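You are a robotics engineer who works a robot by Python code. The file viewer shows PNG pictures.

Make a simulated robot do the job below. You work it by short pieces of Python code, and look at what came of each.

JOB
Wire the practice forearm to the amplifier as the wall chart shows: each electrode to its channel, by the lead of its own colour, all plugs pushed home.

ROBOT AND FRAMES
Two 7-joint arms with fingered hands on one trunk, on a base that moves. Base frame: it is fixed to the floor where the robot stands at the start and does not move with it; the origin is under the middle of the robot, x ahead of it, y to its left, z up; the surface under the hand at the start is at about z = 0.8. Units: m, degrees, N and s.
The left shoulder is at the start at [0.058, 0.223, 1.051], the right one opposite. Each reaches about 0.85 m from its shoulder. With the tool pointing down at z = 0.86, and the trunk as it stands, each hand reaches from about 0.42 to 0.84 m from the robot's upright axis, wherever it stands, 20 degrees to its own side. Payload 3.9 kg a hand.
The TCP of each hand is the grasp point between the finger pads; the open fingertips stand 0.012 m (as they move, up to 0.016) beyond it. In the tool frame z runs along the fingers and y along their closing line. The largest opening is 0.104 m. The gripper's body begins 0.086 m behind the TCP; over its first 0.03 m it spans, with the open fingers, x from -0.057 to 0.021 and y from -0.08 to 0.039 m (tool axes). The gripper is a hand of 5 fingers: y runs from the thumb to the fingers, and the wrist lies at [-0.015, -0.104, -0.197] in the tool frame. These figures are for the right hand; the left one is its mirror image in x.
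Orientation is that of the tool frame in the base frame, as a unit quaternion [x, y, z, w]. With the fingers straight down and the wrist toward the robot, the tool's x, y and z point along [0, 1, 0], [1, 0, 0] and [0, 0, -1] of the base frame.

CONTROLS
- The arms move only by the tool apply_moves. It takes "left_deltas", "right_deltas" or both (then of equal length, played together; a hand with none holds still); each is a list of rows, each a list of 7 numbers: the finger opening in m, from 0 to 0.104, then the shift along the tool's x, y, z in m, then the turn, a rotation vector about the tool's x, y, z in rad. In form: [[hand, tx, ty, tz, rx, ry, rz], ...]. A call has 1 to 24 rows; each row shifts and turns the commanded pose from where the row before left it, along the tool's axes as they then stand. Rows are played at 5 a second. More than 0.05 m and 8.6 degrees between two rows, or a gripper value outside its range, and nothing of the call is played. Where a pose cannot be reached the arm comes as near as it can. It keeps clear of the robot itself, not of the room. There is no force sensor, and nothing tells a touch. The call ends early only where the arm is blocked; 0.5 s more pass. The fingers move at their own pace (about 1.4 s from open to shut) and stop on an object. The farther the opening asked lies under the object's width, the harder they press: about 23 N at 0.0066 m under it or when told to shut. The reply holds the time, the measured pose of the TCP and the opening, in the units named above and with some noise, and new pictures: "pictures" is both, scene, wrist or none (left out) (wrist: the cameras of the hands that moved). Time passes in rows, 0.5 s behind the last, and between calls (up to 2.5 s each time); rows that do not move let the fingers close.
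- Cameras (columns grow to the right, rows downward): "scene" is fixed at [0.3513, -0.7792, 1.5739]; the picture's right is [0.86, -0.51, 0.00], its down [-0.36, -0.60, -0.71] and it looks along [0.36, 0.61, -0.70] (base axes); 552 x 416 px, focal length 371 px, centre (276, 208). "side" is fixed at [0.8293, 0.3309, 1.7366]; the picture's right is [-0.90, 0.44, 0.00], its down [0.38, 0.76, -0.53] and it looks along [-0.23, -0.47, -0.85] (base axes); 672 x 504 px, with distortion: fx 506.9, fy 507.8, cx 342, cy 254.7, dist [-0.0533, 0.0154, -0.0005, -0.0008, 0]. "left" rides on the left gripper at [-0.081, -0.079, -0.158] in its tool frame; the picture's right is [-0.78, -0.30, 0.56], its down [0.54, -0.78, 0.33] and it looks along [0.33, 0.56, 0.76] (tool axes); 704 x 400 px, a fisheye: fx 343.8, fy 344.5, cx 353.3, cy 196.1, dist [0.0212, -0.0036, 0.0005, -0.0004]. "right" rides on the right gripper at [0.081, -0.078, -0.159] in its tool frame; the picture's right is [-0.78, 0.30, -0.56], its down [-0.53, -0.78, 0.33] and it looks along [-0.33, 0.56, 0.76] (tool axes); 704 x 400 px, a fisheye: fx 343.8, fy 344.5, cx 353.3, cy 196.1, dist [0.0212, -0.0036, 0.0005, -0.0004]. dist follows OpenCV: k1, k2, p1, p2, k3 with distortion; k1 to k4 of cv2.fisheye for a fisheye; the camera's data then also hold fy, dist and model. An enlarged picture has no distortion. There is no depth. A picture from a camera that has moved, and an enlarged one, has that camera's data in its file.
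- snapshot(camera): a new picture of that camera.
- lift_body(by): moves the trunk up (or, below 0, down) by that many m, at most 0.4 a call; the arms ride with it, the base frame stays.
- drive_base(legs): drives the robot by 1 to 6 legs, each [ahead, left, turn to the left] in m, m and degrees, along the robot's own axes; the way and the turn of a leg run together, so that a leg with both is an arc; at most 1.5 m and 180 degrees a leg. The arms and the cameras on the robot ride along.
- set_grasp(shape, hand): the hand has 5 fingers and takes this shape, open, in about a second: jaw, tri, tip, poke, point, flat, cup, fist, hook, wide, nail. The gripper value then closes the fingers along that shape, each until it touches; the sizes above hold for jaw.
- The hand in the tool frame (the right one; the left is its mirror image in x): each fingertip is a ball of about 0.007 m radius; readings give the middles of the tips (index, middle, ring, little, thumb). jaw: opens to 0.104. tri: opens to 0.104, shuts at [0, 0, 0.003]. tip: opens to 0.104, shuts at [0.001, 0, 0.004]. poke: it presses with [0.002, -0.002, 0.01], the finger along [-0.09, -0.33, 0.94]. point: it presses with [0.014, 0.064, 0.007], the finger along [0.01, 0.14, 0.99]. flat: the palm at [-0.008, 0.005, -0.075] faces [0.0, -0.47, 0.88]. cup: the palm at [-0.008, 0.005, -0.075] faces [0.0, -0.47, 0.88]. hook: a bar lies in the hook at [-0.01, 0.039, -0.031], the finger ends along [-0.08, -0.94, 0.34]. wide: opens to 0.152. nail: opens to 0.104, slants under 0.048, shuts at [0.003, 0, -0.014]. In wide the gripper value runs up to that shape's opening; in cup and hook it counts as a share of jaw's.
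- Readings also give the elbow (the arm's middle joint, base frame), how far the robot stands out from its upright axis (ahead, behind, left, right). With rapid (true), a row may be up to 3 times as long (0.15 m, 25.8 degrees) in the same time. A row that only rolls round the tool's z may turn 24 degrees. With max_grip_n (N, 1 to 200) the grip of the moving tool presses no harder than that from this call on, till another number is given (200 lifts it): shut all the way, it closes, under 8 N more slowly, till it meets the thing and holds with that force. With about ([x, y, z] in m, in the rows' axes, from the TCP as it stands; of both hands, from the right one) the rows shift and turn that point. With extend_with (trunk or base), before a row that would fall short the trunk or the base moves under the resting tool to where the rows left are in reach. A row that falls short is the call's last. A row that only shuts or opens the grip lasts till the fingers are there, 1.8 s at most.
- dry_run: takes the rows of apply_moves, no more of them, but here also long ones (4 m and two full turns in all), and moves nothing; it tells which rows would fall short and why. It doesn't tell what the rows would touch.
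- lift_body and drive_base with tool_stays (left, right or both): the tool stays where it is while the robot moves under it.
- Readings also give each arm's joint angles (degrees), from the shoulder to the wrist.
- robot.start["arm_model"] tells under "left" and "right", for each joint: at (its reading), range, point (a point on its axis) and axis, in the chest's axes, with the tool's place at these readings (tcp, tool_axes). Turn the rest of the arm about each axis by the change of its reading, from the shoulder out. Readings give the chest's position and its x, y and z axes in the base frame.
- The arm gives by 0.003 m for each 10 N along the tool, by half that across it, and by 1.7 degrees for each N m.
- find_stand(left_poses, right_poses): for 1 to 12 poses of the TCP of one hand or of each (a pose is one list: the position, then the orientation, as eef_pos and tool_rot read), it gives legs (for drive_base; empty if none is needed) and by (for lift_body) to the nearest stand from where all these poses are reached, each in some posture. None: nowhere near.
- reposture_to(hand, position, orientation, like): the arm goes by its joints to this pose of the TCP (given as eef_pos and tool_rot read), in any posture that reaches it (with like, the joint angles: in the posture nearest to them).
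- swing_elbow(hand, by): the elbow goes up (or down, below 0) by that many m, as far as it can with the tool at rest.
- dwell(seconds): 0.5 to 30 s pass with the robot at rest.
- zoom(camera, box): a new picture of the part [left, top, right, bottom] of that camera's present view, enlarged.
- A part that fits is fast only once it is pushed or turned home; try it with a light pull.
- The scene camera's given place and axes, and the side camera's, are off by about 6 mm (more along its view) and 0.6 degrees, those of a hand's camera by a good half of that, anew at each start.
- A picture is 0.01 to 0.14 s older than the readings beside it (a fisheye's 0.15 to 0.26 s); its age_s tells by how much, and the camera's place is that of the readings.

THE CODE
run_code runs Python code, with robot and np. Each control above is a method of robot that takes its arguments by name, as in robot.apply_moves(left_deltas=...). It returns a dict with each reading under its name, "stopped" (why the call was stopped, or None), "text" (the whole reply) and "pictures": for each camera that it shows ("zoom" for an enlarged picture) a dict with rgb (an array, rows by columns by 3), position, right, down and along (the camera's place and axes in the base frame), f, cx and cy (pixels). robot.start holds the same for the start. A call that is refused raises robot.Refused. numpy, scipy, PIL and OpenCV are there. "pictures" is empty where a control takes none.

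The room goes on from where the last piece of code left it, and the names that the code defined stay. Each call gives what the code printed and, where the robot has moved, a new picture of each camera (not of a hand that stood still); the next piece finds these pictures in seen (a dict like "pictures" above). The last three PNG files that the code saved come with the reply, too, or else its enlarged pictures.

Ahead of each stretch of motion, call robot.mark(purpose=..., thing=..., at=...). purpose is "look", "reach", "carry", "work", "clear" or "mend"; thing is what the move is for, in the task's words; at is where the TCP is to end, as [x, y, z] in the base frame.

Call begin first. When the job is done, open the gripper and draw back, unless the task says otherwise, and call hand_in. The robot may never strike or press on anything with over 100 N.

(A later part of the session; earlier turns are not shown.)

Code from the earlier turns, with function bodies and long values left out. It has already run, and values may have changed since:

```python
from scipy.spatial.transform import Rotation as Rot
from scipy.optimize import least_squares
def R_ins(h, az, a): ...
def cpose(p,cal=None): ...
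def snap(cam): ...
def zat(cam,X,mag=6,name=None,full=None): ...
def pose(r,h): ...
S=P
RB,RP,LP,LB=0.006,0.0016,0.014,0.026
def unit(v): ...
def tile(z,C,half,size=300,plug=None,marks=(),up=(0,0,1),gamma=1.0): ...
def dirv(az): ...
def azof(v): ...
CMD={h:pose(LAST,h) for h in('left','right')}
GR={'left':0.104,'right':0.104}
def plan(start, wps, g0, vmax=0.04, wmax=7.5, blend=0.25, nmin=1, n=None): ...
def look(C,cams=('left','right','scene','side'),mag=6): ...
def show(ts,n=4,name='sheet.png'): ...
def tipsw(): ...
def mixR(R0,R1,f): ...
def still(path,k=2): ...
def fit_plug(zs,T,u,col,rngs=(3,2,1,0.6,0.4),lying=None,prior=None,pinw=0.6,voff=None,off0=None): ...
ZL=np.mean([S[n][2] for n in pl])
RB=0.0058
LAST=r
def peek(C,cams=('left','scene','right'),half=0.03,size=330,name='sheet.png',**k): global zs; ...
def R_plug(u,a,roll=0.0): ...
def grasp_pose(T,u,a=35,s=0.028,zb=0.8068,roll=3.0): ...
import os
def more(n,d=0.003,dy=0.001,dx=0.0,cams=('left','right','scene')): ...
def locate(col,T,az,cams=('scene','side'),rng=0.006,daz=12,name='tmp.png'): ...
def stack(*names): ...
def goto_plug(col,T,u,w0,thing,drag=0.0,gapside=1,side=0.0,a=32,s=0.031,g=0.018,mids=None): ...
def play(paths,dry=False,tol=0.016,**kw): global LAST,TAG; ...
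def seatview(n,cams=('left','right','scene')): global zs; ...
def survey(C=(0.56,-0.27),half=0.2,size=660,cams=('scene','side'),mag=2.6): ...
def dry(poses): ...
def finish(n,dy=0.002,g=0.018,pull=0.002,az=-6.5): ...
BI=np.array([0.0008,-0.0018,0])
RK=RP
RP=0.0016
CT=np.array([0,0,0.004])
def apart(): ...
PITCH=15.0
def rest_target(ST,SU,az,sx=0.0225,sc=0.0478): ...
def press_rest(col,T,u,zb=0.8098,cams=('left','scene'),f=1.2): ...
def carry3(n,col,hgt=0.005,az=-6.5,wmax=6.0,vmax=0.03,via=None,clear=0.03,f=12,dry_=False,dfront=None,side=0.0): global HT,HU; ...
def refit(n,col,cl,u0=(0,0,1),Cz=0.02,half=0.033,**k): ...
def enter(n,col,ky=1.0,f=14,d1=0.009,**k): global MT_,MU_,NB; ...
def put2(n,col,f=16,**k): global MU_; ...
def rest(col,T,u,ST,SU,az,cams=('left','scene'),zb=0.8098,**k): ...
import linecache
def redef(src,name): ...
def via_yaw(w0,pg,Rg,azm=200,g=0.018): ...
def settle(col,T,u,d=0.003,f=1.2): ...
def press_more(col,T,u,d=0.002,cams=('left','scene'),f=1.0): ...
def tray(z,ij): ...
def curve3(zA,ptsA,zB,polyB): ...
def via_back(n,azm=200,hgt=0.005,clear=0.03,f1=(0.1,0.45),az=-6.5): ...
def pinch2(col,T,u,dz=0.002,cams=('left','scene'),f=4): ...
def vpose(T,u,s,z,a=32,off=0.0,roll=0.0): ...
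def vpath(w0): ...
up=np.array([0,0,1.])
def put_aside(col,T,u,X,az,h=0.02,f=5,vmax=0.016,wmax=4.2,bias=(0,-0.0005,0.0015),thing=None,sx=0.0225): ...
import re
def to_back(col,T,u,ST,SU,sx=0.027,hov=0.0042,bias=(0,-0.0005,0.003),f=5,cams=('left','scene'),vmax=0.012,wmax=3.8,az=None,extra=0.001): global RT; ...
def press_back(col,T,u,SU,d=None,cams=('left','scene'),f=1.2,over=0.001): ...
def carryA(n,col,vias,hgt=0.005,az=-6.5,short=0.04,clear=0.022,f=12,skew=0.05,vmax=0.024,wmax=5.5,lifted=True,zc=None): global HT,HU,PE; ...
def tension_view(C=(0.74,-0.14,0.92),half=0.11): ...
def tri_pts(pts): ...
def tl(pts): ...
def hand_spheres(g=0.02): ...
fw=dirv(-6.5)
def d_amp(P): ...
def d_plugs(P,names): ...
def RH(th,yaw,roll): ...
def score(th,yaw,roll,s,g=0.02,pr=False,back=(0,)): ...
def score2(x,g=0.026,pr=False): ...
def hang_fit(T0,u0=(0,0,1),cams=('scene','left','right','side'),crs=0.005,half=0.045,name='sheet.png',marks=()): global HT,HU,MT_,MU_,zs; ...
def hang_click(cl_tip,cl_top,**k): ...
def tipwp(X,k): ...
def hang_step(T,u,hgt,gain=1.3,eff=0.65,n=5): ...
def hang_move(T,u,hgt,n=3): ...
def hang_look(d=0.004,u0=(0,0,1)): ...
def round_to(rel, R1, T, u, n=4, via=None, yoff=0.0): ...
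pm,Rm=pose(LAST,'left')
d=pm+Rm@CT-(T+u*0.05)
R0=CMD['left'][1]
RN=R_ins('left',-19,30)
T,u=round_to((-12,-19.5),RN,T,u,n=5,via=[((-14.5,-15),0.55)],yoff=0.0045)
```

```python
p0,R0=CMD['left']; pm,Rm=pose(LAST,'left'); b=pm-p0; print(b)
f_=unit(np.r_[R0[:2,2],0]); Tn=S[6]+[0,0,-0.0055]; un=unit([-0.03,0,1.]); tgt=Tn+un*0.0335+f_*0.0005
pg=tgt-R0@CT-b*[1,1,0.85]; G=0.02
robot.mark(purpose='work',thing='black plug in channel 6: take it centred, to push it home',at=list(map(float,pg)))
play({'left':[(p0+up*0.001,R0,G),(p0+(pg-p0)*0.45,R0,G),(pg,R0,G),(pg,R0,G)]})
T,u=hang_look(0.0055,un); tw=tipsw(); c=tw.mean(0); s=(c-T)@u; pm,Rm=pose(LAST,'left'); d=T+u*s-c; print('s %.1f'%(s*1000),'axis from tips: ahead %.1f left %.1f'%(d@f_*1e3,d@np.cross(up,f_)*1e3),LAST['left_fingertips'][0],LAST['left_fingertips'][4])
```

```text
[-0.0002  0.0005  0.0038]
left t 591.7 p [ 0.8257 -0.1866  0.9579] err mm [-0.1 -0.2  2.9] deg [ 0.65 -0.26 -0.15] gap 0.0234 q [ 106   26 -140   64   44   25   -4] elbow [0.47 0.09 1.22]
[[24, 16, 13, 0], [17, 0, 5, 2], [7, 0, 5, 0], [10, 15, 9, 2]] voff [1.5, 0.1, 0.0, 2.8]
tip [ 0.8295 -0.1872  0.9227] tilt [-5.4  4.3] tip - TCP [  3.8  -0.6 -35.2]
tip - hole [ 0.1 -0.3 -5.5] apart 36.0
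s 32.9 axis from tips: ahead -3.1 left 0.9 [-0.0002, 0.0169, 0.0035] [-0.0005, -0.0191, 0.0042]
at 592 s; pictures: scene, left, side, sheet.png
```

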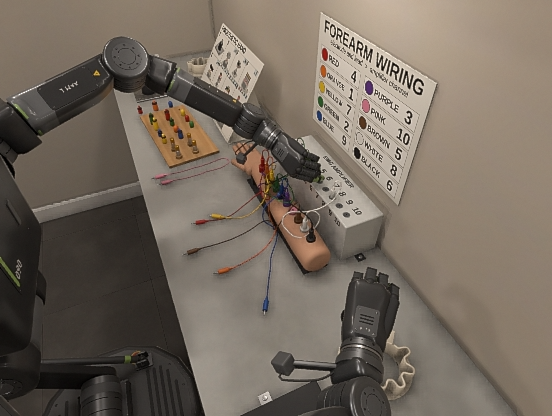

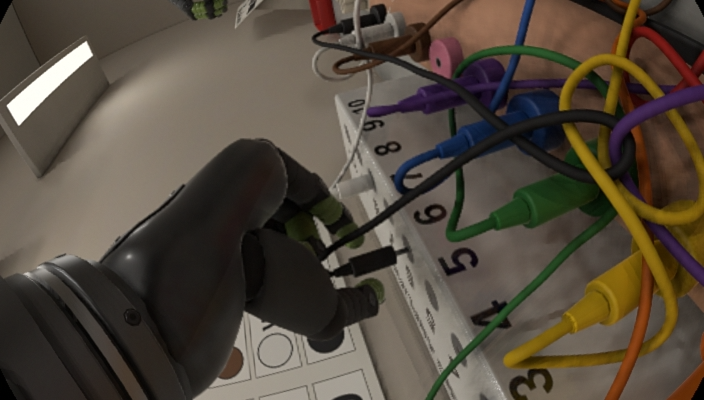

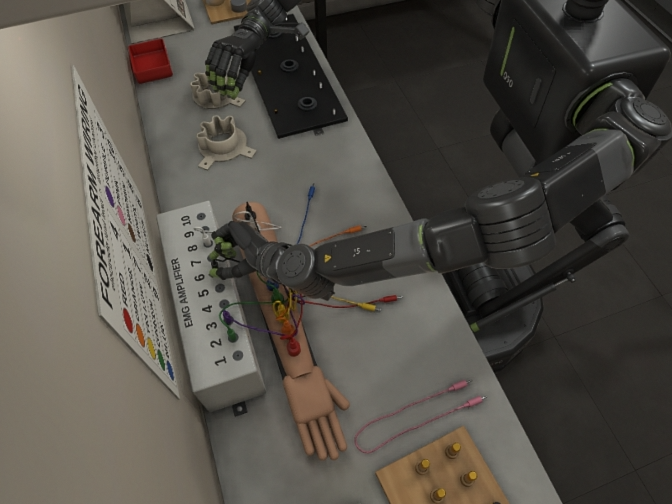

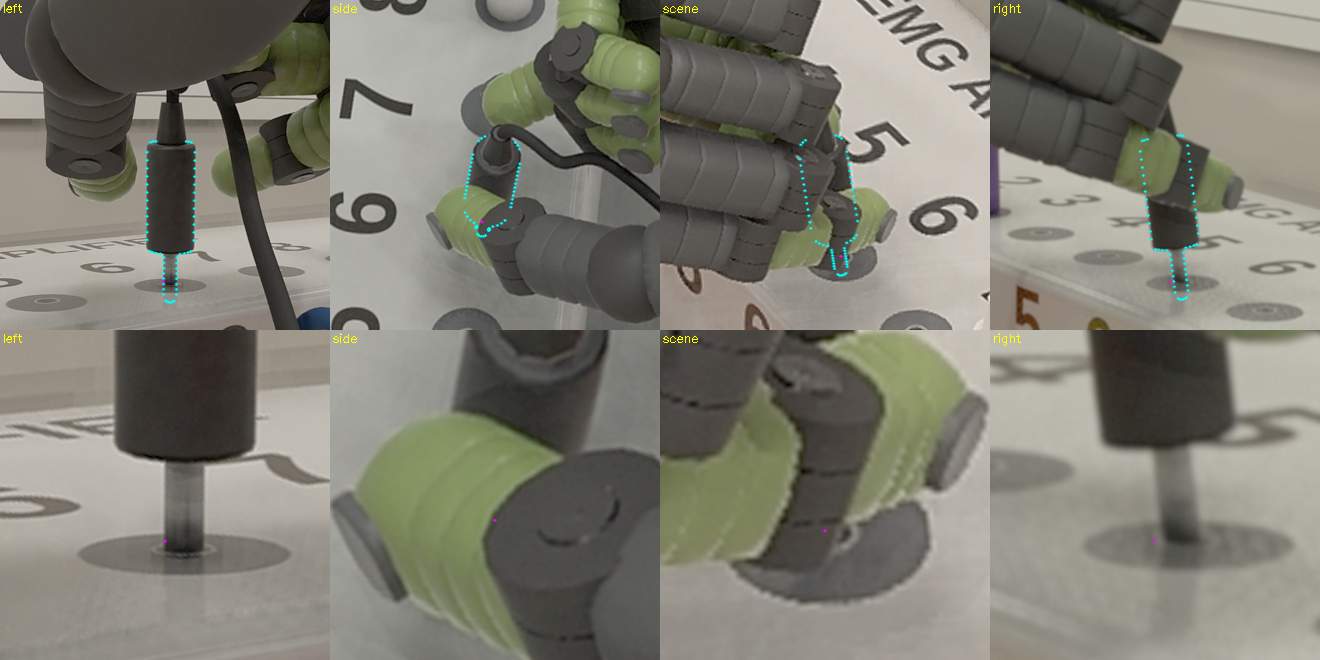

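```python
p0,R0=CMD['left']; p1=p0-f_*0.0027+np.cross(up,f_)*0.0007
play({'left':[(p1,R0,0.017),(p1,R0,0.0)]},max_grip_n=20); print(LAST['left_fingertips'][0],LAST['left_fingertips'][4],'apart %.1f'%(apart()*1000))
if 0.019<apart()<0.024:
    MT_=S[6]+[0,0,-0.0055]; MU_=u
    p0,R0=CMD['left']; dxy=np.r_[-u[:2]*0.030,0]; D=0.0085+0.0085; N=6
    robot.mark(purpose='work',thing='black plug: push home in channel 6',at=list(map(float,pose(LAST,'left')[0]+dxy-up*0.0085)))
    play({'left':[(p0+dxy*0.6,R0,0.0)]+still([(p0+dxy+[0,0.0025*i/N,-D*i/N],R0,0.0) for i in range(1,N+1)],1)},max_grip_n=20)
    print(LAST['left_fingertips'][0],LAST['left_fingertips'][4]); seatview(6)
```

```text
left t 593.5 p [ 0.8231 -0.1852  0.9588] err mm [-0.4 -0.3  3.8] deg [ 0.65 -0.26 -0.15] gap 0.0013 q [ 107   26 -140   65   44   25   -4] elbow [0.47 0.1  1.22]
[-0.001, 0.0085, 0.0045] [-0.0001, -0.0111, 0.0026] apart 19.7
left t 595.3 p [ 0.8262 -0.186   0.9475] err mm [-0.1 -1.3  9.5] deg [ 0.18 -0.54 -0.11] gap 0.001 q [ 101   29 -130   62   30   23    3] elbow [0.47 0.11 1.19]
[0.0, 0.0103, 0.0051] [0.0025, -0.01, 0.0031]
at 595 s; pictures: scene, left, side, sheet.png
```

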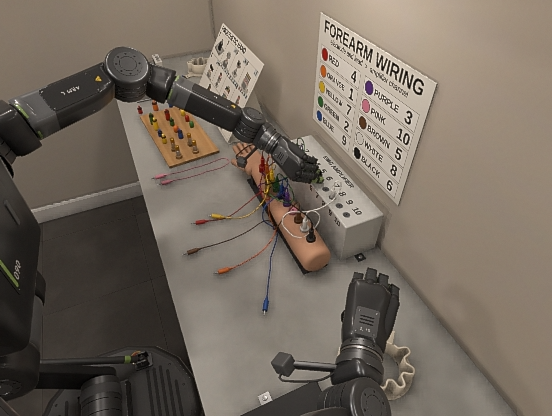

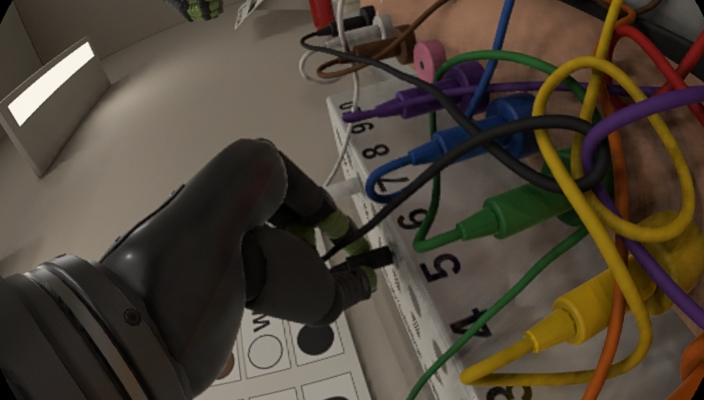

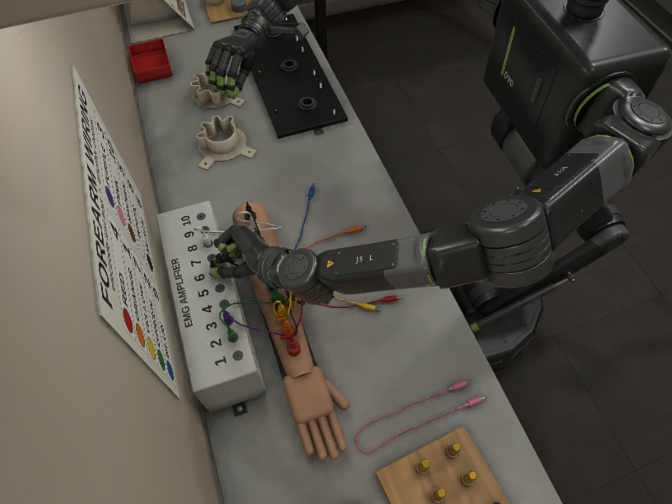

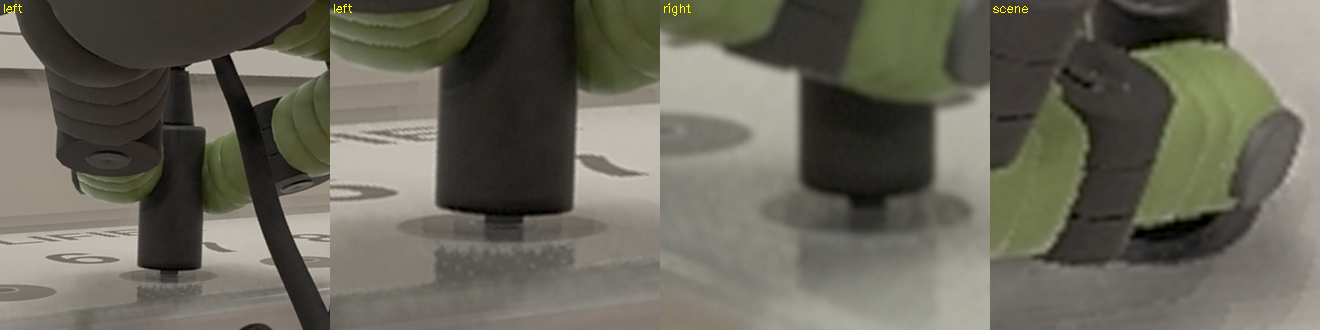

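```python
more(6,d=0.003,dy=0.0005)
```

```text
left t 596.0 p [ 0.8254 -0.1867  0.9473] err mm [-0.9 -2.5 12.3] deg [-0.1  -0.66 -0.14] gap 0.0009 q [ 100   29 -130   62   30   23    3] elbow [0.47 0.1  1.19]
[0.0, 0.0103, 0.0051] [0.0025, -0.01, 0.0031]
at 596 s; pictures: scene, side, sheet.png
```

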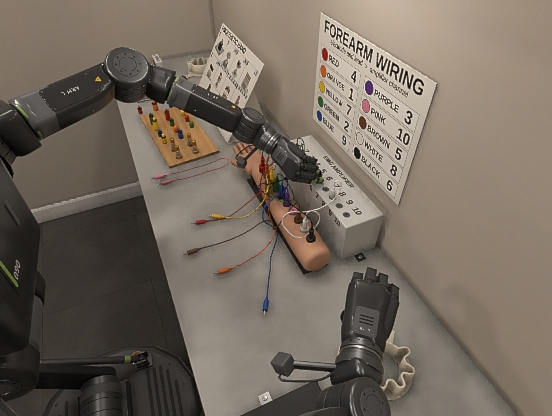

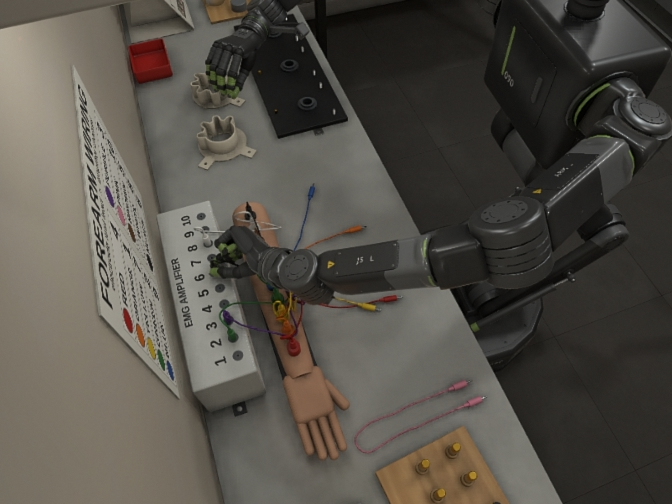

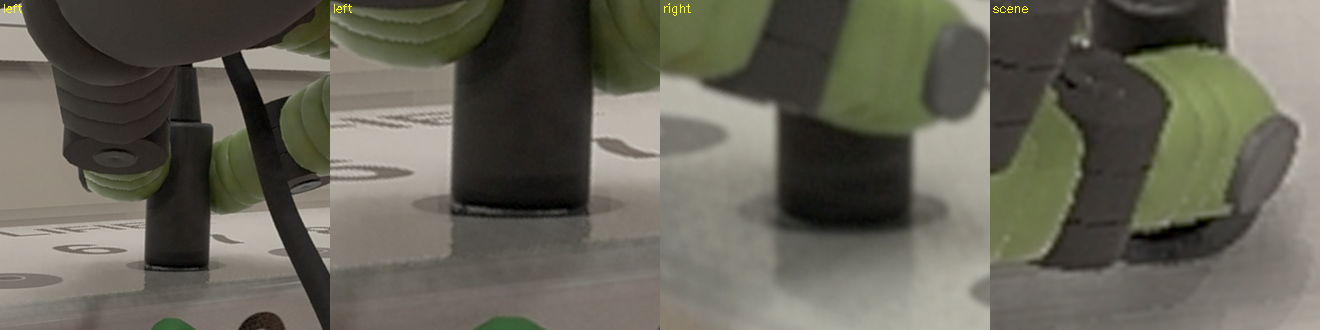

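```python
survey(C=(0.58,-0.09),half=0.17)
```

```text
at 596 s; pictures: sheet.png
```

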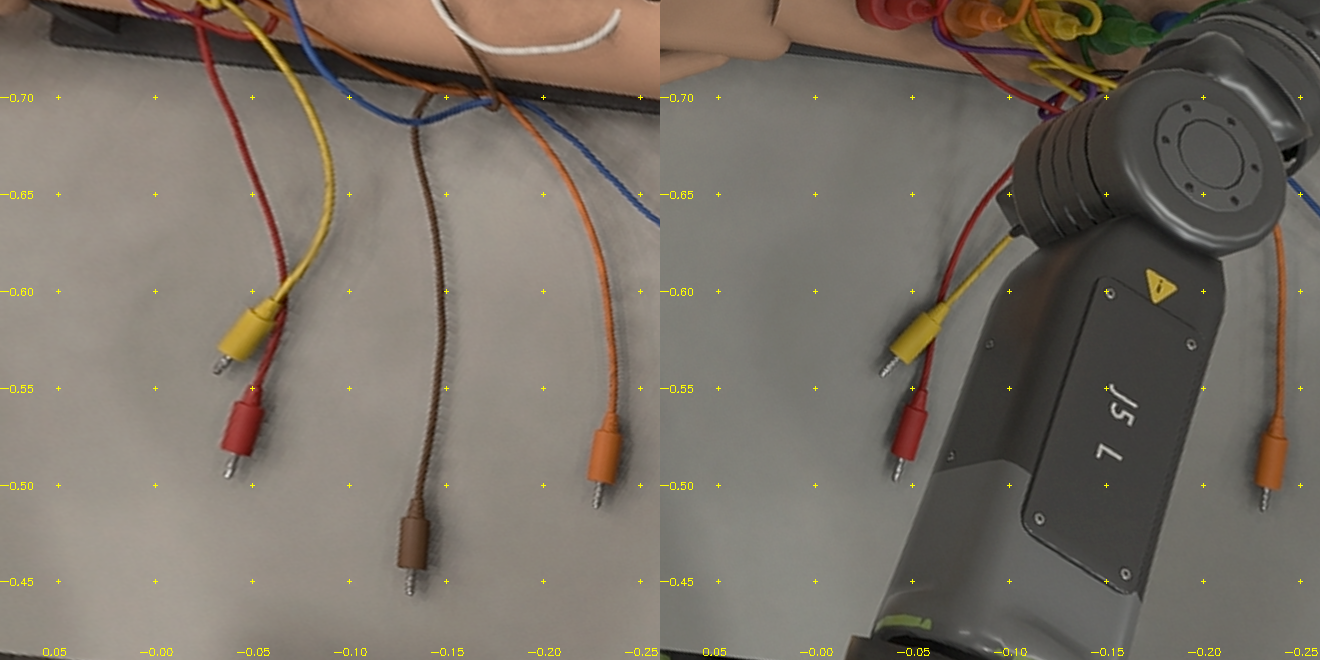

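```python
YT,YU=locate('yellow',(0.556,-0.034),140,name='tmp.png'); os.remove('tmp.png')
RT_,RU_=locate('red',(0.503,-0.041),162,name='tmp.png'); os.remove('tmp.png')
zs=look(YT+YU*0.027,('scene','side','right')); zz=[zs['scene'],zs['side']]
T,u,q=fit_plug(zz,YT,YU,'yellow',rngs=(2,1.5,1,0.6,0.4),voff=[0.1,0.1]); print(T,u,q,'pitch %.1f'%np.degrees(np.arcsin(u[2])),[round(float(T[2]+u[2]*k-0.8)*1000,1) for k in (0.014,0.03,0.046)])
C=T+u*0.035; zz_={c:zat(c,C,6) for c in ('scene','side','right')}
show([tile(z,C,0.05,440,plug=(T,u),gamma=0.7) for z in zz_.values()],3); YT,YU=T,u
```

```text
lying yellow tip [ 0.5568 -0.0325  0.8055] az 137.6 score 1.86 [[16, 4, 9, 3], [24, 0, 11, 3]] [0.2, 0.2]
lying red tip [ 0.5027 -0.0397  0.8053] az 162.6 score 1.69 [[12, 13, 9, 3], [12, 7, 9, 4]] [0.2, 0.2]
[ 0.5565 -0.0326  0.8047] [ 0.7466 -0.663   0.0555] [[24, 8, 10, 5], [24, 3, 14, 4]] pitch 3.2 [5.4, 6.3, 7.2]
at 596 s; pictures: sheet.png
```

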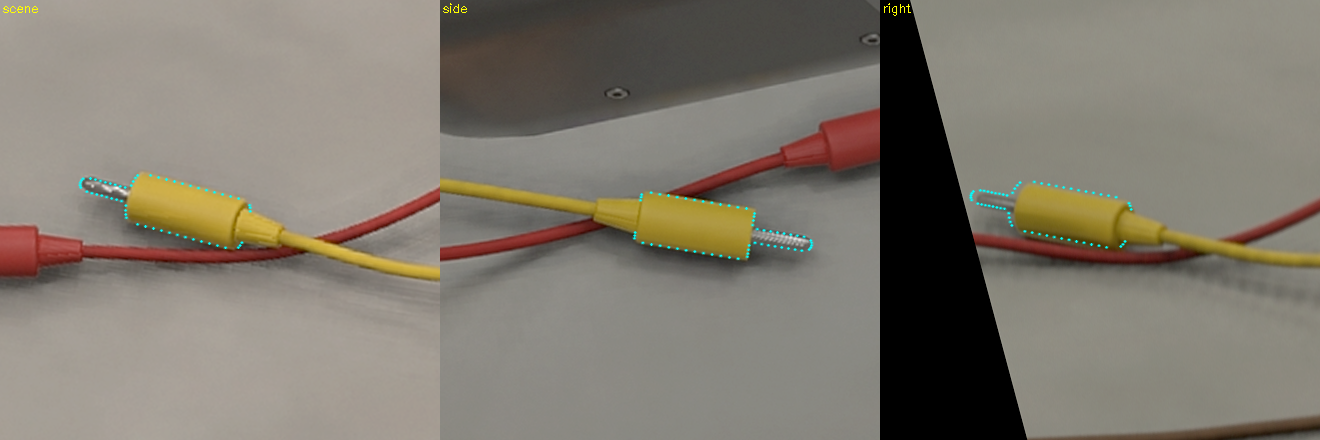

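```python
T,u=locate('brown',(0.443,-0.131),176,cams=('scene',),name='tmp.png')
pg,Rg=grasp_pose(T-BI,u,a=30,s=0.028); p0,R0=CMD['left']; pm,_=pose(LAST,'left'); w0=(pm-dirv(-19)*0.035+[0,0,0.018],R0,0.018)
mids=[((0.69,-0.145,1.0),0.22),((0.52,-0.135,0.925),0.7)]
path=plan(CMD['left'],[w0]+[(np.array(m),mixR(R0,Rg,k),0.018) for m,k in mids]+[(pg+[0,0,0.044],Rg,0.018),(pg,Rg,0.018),(pg+[0.08,0.01,0],RK(183,30),0.018)],0.018,vmax=0.04,wmax=7.3,blend=0.5)
r=play({'left':path},dry=True)
if r['text'].startswith('every row'):
    w0=finish(6,dy=0.001,az=-19)
    Tg,ug=goto_plug('brown',T-BI,u,w0,'brown plug, to lay it as a rest for the short leads',a=30,s=0.028,mids=mids)
    T,u=Tg+BI,ug; print(LAST['left_fingertips'][0],LAST['left_fingertips'][4])
    peek(T+u*0.028,cams=('left','scene','side'),half=0.035); stack('tmp.png','sheet.png')
```

```text
lying brown tip [ 0.4426 -0.1335  0.8054] az 175.5 score 0.88 [[12, 8, 7, 3]] [0.0]
DRY 19 every row is in reach
left fingertips at the last pose, as now bent (base frame): [[0.55, -0.135, 0.809], [0.589, -0.124, 0.86], [0.606, -0.12, 0.857], [0.62, -0.118, 0.857], [0.552, -0.115, 0.81]]
left t 598.4 p [ 0.827  -0.1875  0.9503] err mm [ 0.7 -2.3  3.6] deg [ 0.55 -0.25 -0.21] gap 0.0196 q [ 102   29 -131   63   30   23    4] elbow [0.47 0.11 1.2 ]
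left t 602.4 p [ 0.4713 -0.1363  0.8129] err mm [-0.8 -1.1  3.4] deg [ 0.37 -0.2  -0.18] gap 0.0196 q [  96   38 -127   91  -33   51  122] elbow [0.46 0.16 1.16]
20 tips z [0.8083 0.8113] mid - plug [-0.6 -1.3  4.3]
[-0.0007, 0.0164, 0.0046] [-0.0001, -0.018, 0.0031]
at 602 s; pictures: scene, left, side, sheet.png
```

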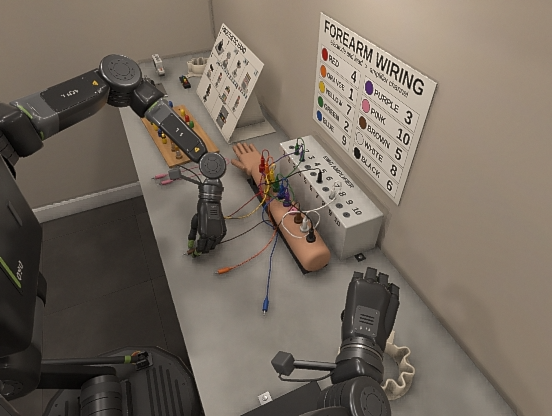

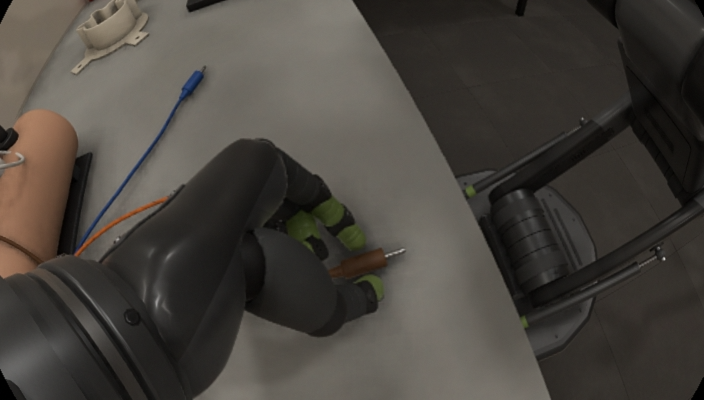

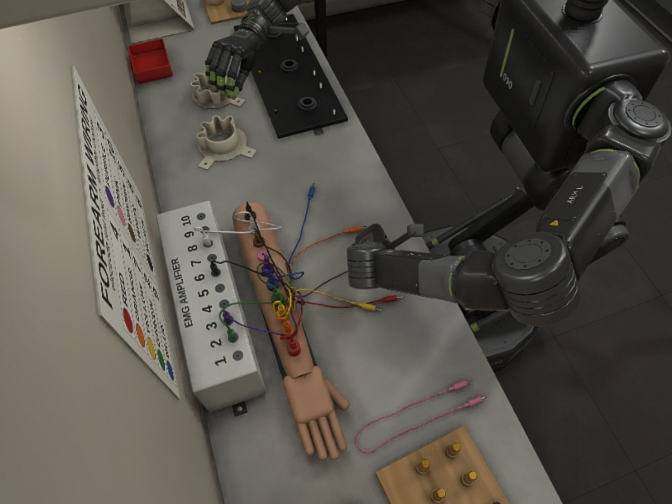

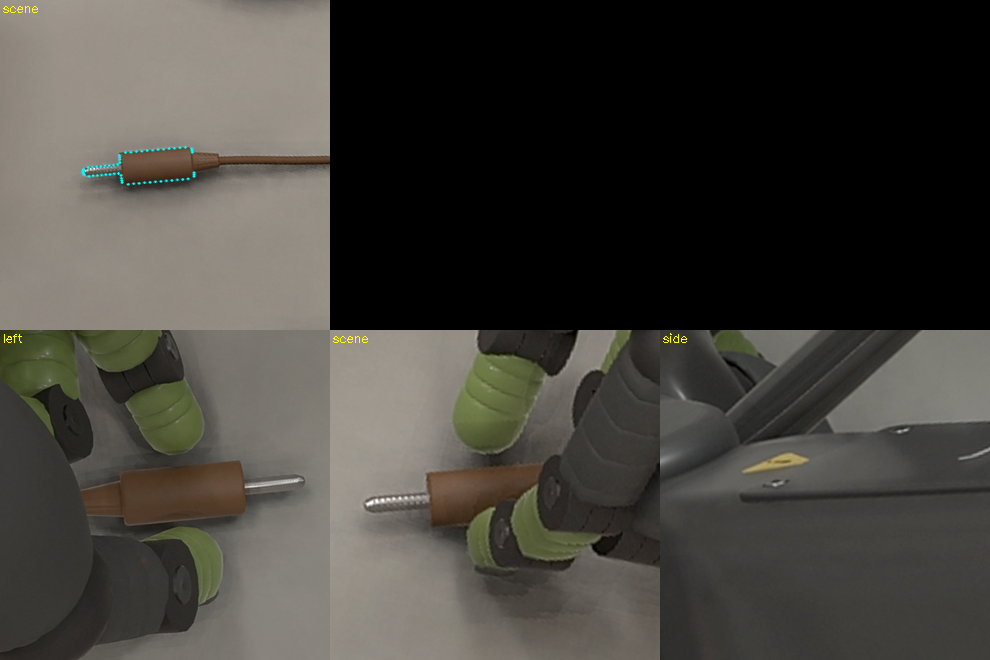

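```python
for j in robot.start['arm_model']['left']['joints'] if 'joints' in robot.start['arm_model']['left'] else []: print(j['range'],end=' ')
print()
pB=np.array([0.551,-0.122,0.811]); pgY,RgY=grasp_pose(YT-BI,unit(np.r_[YU[:2],0]),a=30,s=0.029)
Tt,ut=rest_target(np.array([0.5225,-0.1225,ZL]),-dirv(181),116); Rr_=R_plug(ut,30,3)
dry([(pB,RK(182,30))]); dry([(pB,RK(182,30)),(pB+[0.01,0.03,0.03],RK(160,30)),(pgY,RgY)]); dry([(pB,RK(182,30)),(pB+[0.01,0.03,0.03],RK(160,30)),(pgY,RgY),(Tt+ut*0.03+up*0.003,Rr_)])
```

```text
every row is in reach

every row is in reach

every row is in reach
at 602 s; pictures: scene, side
```

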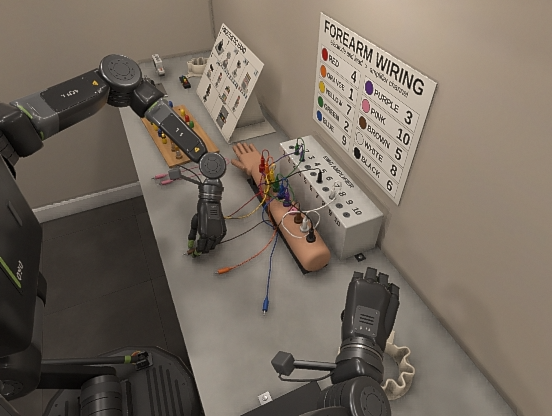

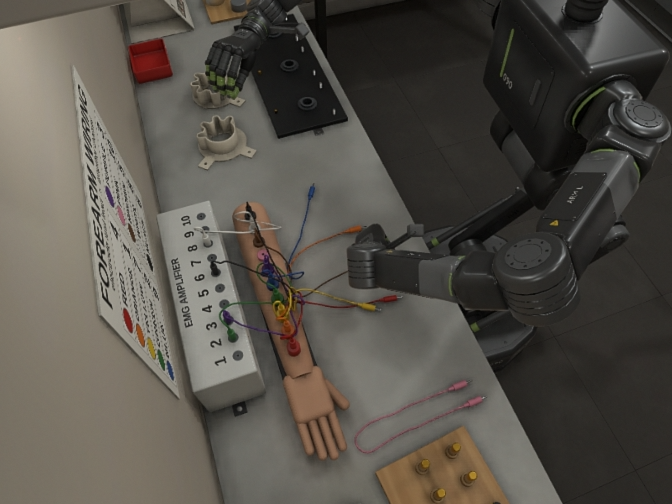

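```python
p0,R0=CMD['left']; pm,_=pose(LAST,'left'); pa=p0-up*0.0005
play({'left':[(pa,R0,0.011),(pa,R0,0.0),(pa,R0,0.0)]},max_grip_n=4); print('apart %.1f'%(apart()*1000),tipsw()[:,2])
Tt=np.r_[np.array([0.545,-0.122])+dirv(182)[:2]*0.0225,ZL]; D=Rot.from_rotvec([0,0,np.radians(182-azof(-u))]).as_matrix(); p1=Tt+D@(p0-T); p1[2]=p0[2]+0.0012; R1=D@R0
robot.mark(purpose='carry',thing='brown plug: slide it back, to lie as a rest',at=list(map(float,p1)))
ps=p0+up*0.0012
play({'left':[(ps,R0,0.0)]+still(plan((ps,R0),[(p1,R1)],0.0,vmax=0.014),1)},max_grip_n=4); print('apart %.1f'%(apart()*1000),tipsw()[:,2])
survey(C=(0.60,-0.13),half=0.12)
```

```text
left t 604.0 p [ 0.4721 -0.1353  0.8128] err mm [ 0.  -0.1  3.8] deg [ 0.29 -0.2  -0.04] gap 0.0136 q [  96   38 -127   91  -33   51  122] elbow [0.46 0.16 1.16]
apart 22.6 [0.8099 0.8115]
left t 606.2 p [ 0.553  -0.1218  0.8158] err mm [ 1.  -0.6  5.1] deg [ 0.29 -0.13  0.08] gap 0.0077 q [  92   36 -124   73  -28   60  119] elbow [0.46 0.14 1.14]
apart 20.1 [0.8133 0.8157]
at 606 s; pictures: scene, left, side, sheet.png
```

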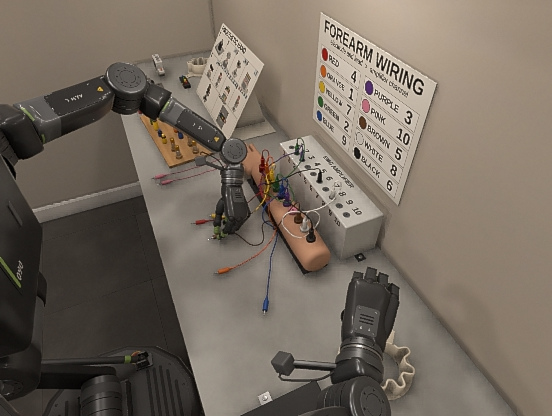

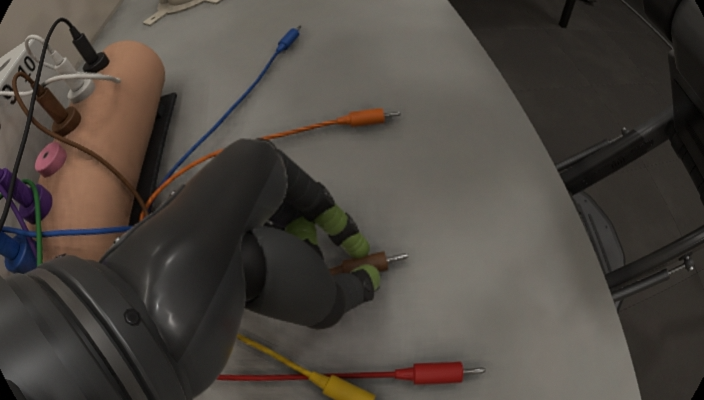

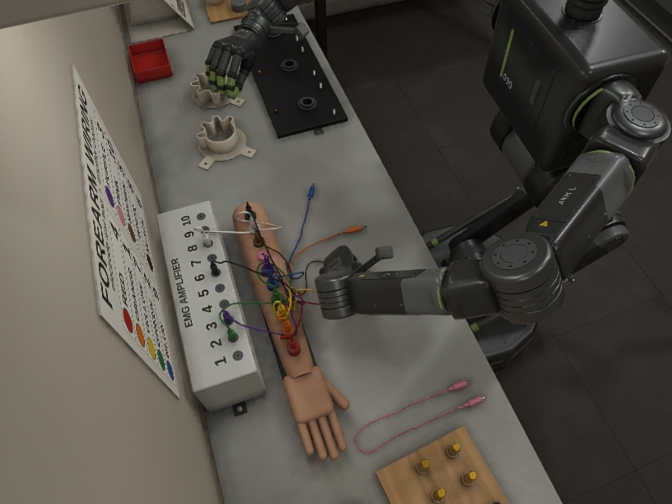

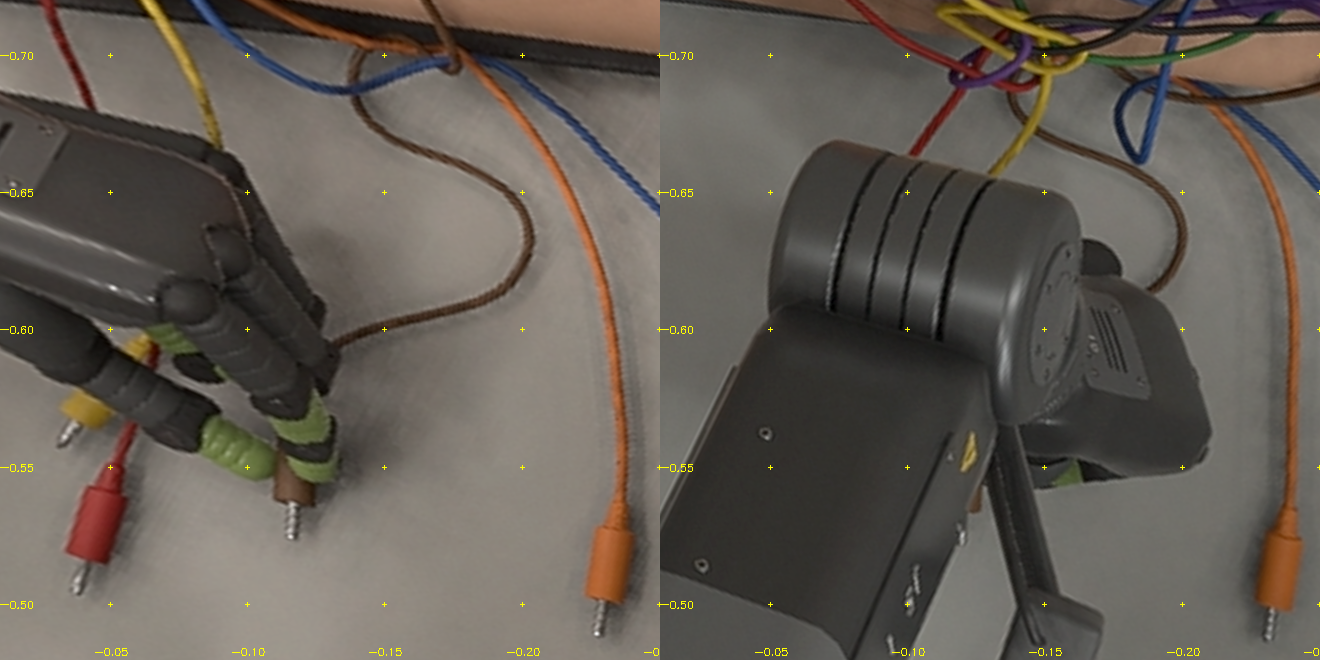

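```python
def over_plug(T,u,via,thing,a=30,s=0.029,g=0.018,lat=0.0,h=0.014,bias=None,pre=(),vmax=0.04,purpose='reach'):
    # lat: offset of the hand toward the index side
    u=unit(np.r_[u[:2],0]); Rg=R_plug(u,a,3); y=unit(np.r_[Rg[:2,1],0]); c=np.r_[(T+u*s)[:2],0.8085]+y*lat
    b=np.array([0,-0.0005,0.003]) if bias is None else np.array(bias); pg=c-Rg@np.array([-0.0005,-0.0005,0.0038])-b
    st=(pre[-1][0],pre[-1][1]) if pre else CMD['left']; g0=pre[-1][2] if pre else GR['left']
    path=list(pre)+plan(st,[(np.asarray(p,float),R if not np.isscalar(R) else mixR(st[1],Rg,R),g) for p,R in via]+[(pg+up*(h+0.02),Rg,g),(pg+up*h,Rg,g)],g0,vmax=vmax,wmax=7.3,blend=0.5)
    r=play({'left':path+[(pg-up*0.004,Rg,g)]},dry=True)
    if not r['text'].startswith('every row'): raise RuntimeError('reach')
    robot.mark(purpose=purpose,thing=thing,at=list(map(float,pg+b)))
    play({'left':path}); tw=tipsw(); print('tips',tw[:,2].round(4),'lateral',((tw-T)@y*1000).round(1),'along',((tw-T)@u*1000).round(1))
p0,R0=CMD['left']; robot.mark(purpose='clear',thing='brown plug',at=list(map(float,p0+up*0.02)))
pre=[(p0-up*0.0035,R0,0.0),(p0-up*0.004,R0,0.018),(p0+up*0.006,R0,0.018)]
over_plug(YT,YU,[(p0+[0.004,0.012,0.028],0.25)],'other plug of the yellow lead',lat=-0.0065,pre=pre,bias=(0.0005,-0.0005,0.0045),h=0.015,vmax=0.03)
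T,u=locate('yellow',YT,138,cams=('left','scene','side'),rng=0.003,daz=8,name='tmp.png')
ST,SU=locate('brown',(0.523,-0.118),180,cams=('scene','left'),rng=0.008,daz=24,name='tmp2.png'); stack('tmp.png','tmp2.png')
```

```text
DRY 13 every row is in reach
left fingertips at the last pose, as now bent (base frame): [[0.576, -0.054, 0.803], [0.612, -0.071, 0.85], [0.626, -0.081, 0.848], [0.637, -0.089, 0.848], [0.59, -0.04, 0.806]]
left t 609.8 p [ 0.5848 -0.0486  0.8264] err mm [ 1.5 -0.1  4.4] deg [ 0.1  -0.1  -0.24] gap 0.0191 q [  89   22 -123   45  -39   98   83] elbow [0.48 0.07 1.12]
tips [0.8216 0.8245] lateral [  8.9 -23.2] along [29.6 31.1]
lying yellow tip [ 0.5568 -0.0325  0.8052] az 137.0 score 2.05 [[24, 1, 14, 0], [0, 9, 6, 5], [21, 1, 10, 3]] [1.3, 0.1, 0.1]
lying brown tip [ 0.5213 -0.0999  0.8053] az 141.4 score 0.68 [[5, 5, 7, 0], [2, 4, 4, 0]] [0.0, 1.1]
at 610 s; pictures: scene, left, side, sheet.png
```

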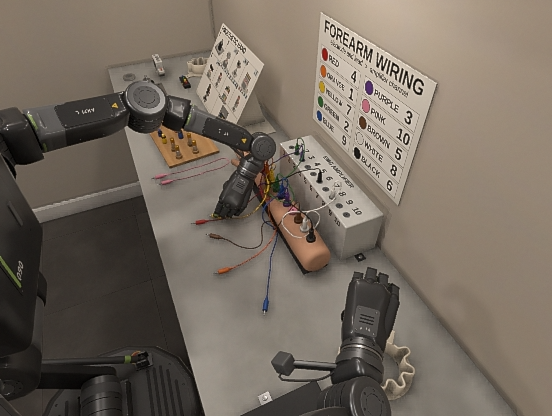

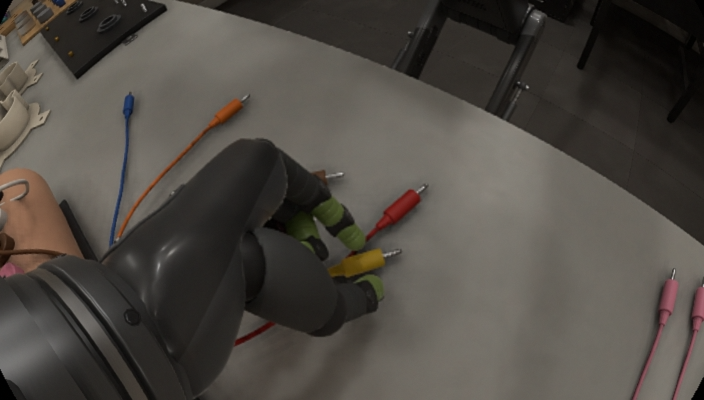

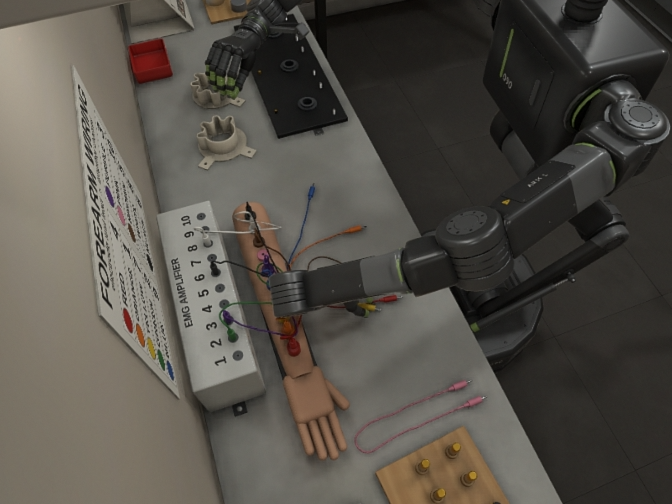

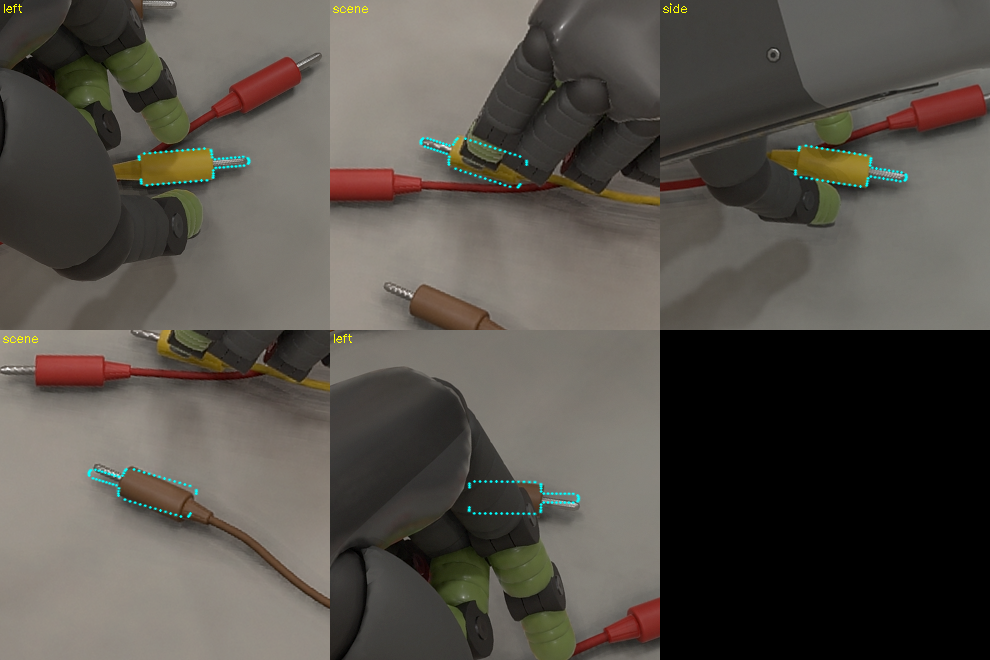

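```python
def down_to_plug(col,T,u,drag=0.0,gapside=1,pre=0.0012,g=0.018,cams=('left','scene','side'),dl=0.0,s=0.029):
    p0,R0=CMD['left']; tw=tipsw(); u=unit(np.r_[u[:2],0]); y=unit(np.r_[R0[:2,1],0]); lat=(tw-T)@y; dz=tw[0,2]-0.8074; al=u*(s-((tw.mean(0)-T)@u))
    def P(l,h): return p0+al+y*(l-lat.mean())-up*(dz-h)     # l: lateral of the middle of the tips; h: above the bench
    if drag:
        k=gapside; half=(lat[0]-lat[1])/2; l0=k*(0.0102-half); l1=l0-k*drag; lf=-k*(drag+0.0025)
        rows=[P(l0,0.009),P(l0,0.0045),P(l0,0.004),P((l0+l1)/2,0.004),P(l1,0.004),P(l1,0.004),P(lf,0.0035),P(lf,0.0008),P(lf,-pre)]; T=T+y*lf
    else: rows=[P(dl,0.007),P(dl,0.0028),P(dl,0.0),P(dl,-pre)]
    play({'left':[(p,R0,g) for p in rows]}); print(LAST['left_fingertips'][0],LAST['left_fingertips'][4],tipsw()[:,2].round(4))
    T,u=locate(col,T,azof(-u)%360,cams=cams,rng=0.004 if drag else 0.002,daz=12 if drag else 4,name='tmp.png'); os.remove('tmp.png')
    tw=tipsw(); print('lateral',((tw-T)@y*1000).round(1),'along',((tw-T)@u*1000).round(1),'hand az %.1f'%(azof(y)-90)%360 if False else '')
    C=T+u*0.028; show([tile(zat(c,C,6 if c!='left' else 3.2),C,0.035,330,gamma=0.65,plug=[(T,u)]) for c in cams],4); return T,u
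T,u=down_to_plug('yellow',T,u,drag=0.012,gapside=1)
```

```text
left t 611.9 p [ 0.5878 -0.0428  0.8141] err mm [ 0.2 -0.7  7.5] deg [-0.06 -0.19 -0.18] gap 0.0192 q [  86   20 -123   40  -40   99   81] elbow [0.48 0.06 1.11]
[-0.0018, 0.016, 0.004] [0.0008, -0.0162, 0.0028] [0.8107 0.8121]
lying yellow tip [ 0.5664 -0.0217  0.8056] az 130.9 score 2.11 [[21, 15, 13, 1], [3, 3, 8, 2], [22, 8, 8, 2]] [1.7, 0.1, 0.1]
lateral [ 17.4 -14.7] along [28.5 27.2]
at 612 s; pictures: scene, left, side, sheet.png
```

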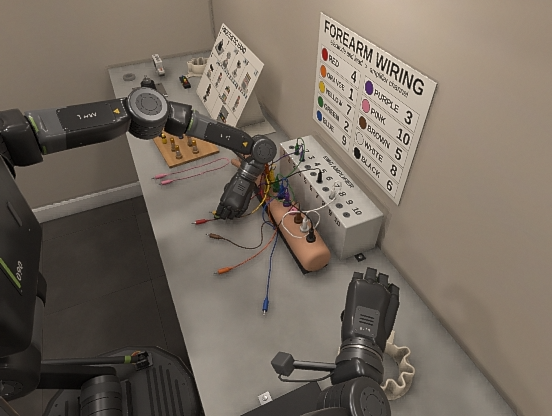

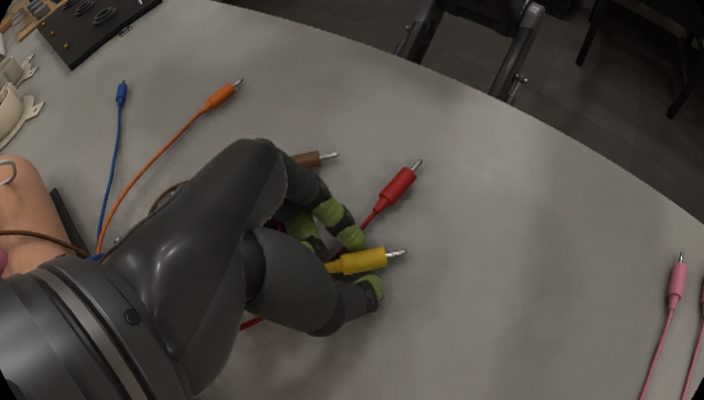

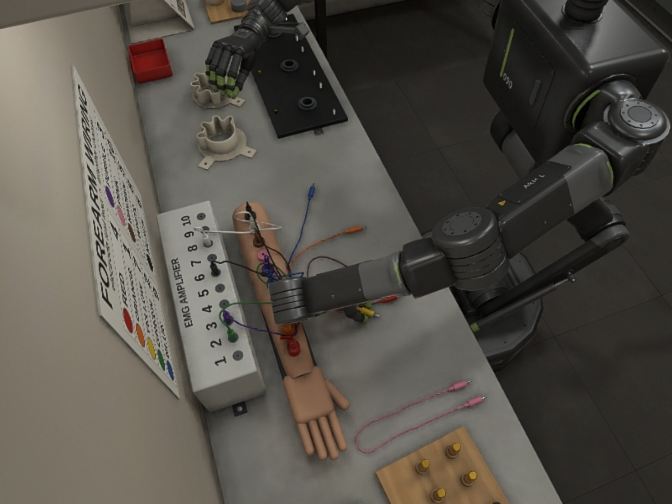

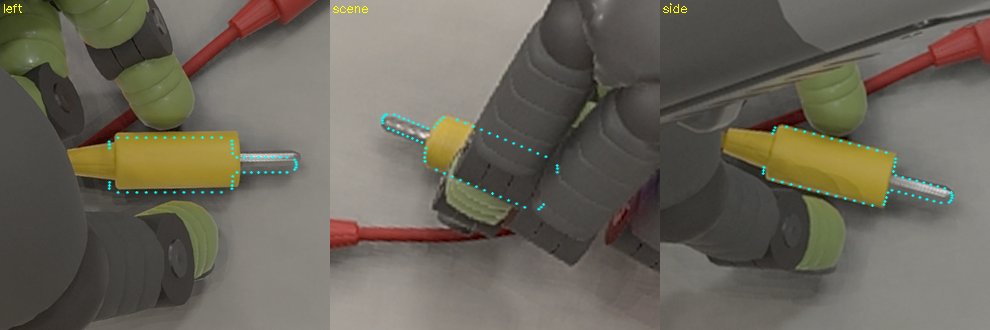

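```python
LM={'pinkA':('pink',(0.474,0.173),174),'pinkB':('pink',(0.465,0.210),174),'red':('red',(0.5027,-0.0397),162.6),'orange':('orange',(0.487,-0.233),174),'blue':('blue',(0.54,-0.394),231)}
LP={}
for k,(col,xy,az) in LM.items(): LP[k]=(col,)+locate(col,xy,az,cams=('scene','side'),rng=0.006,daz=8,name='tmp.png')
def cam_height(LP):
    rows=[]
    for k,(col,Tk,uk) in LP.items():
        Tl,ul=locate(col,Tk,azof(-uk)%360,cams=('left',),rng=0.008,daz=4,name='tmp.png'); rows.append((Tk+uk*0.027,Tl+ul*0.027))
    o=cpose(snap('left'))[0]; W=np.array([r[0] for r in rows]); Dv=np.array([unit(r[1]-o) for r in rows])
    def f(x):
        d=Dv@Rot.from_rotvec(x[3:]*0.001).as_matrix().T; v=W-(o+x[:3]*0.001); v/=np.linalg.norm(v,axis=1)[:,None]
        return np.r_[((v-d)/0.003).ravel(),x[:3]/5,x[3:]/5]
    s=least_squares(f,np.zeros(6)); print('camera offset mm',s.x[:3].round(1),'rot mrad',s.x[3:].round(1),'res',np.abs(s.fun[:-6]).max().round(2)); os.remove('tmp.png')
cam_height(dict(LP,yellow=('yellow',T,u)))
pm,Rm=pose(LAST,'left'); C=np.array([0.68,-0.06,0.90]); show([tile(zat(c,C,4),C,0.11,440,gamma=0.65) for c in ('scene','right','side')],3)
```

```text
Traceback (most recent call last):
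  File "code291", line 3, in <module>
    for k,(col,xy,az) in LM.items(): LP[k]=(col,)+locate(col,xy,az,cams=('scene','side'),rng=0.006,daz=8,name='tmp.png')
                                                  ~~~~~~^^^^^^^^^^^^^^^^^^^^^^^^^^^^^^^^^^^^^^^^^^^^^^^^^^^^^^^^^^^^^^^^
  File "code133", line 2, in locate
    T=np.r_[T[:2],ZL]; T,u=find_lying(col,T-dirv(az)*0.027,az,cams=cams,rng=rng,daz=daz,name=name); return T,u
                           ~~~~~~~~~~^^^^^^^^^^^^^^^^^^^^^^^^^^^^^^^^^^^^^^^^^^^^^^^^^^^^^^^^^^^^^
  File "code61", line 12, in find_lying
    Pp,N,K=plug_edges(T,u,cpose(z)[0]); m=(K==0)|(K==2); Pp,N=Pp[m],N[m]
           ~~~~~~~~~~^^^^^^^^^^^^^^^^^
  File "code17", line 18, in plug_edges
    for s_ in np.linspace(LP+0.002,LP+LB-0.002,12):
                          ~~^~~~~~
TypeError: unsupported operand type(s) for +: 'dict' and 'float'
at 612 s; pictures: 2420_zoom.png, 2422_zoom.png
```

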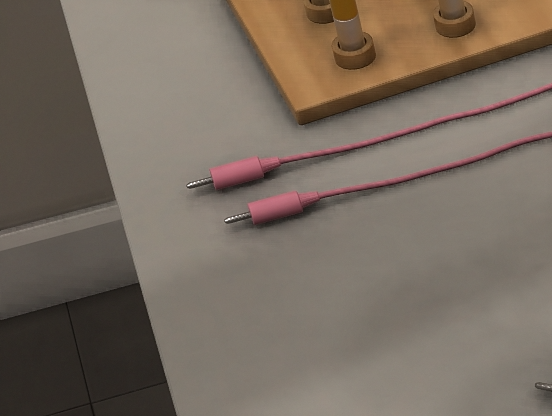

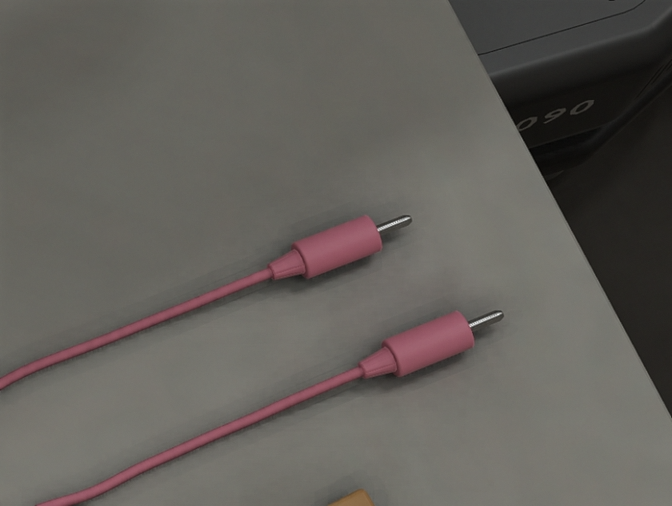

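```python
ks=sorted([k for k in linecache.cache if re.fullmatch(r'code\d+',k)],key=lambda s:int(s[4:]))
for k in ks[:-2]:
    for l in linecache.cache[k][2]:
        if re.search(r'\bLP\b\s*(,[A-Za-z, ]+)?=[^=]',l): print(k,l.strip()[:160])
print(LB,RB,RP,PITCH)
```

```text
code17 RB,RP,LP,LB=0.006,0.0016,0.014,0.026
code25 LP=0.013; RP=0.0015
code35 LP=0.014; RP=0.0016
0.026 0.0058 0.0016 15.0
at 612 s; pictures: none, as the robot has not moved
```

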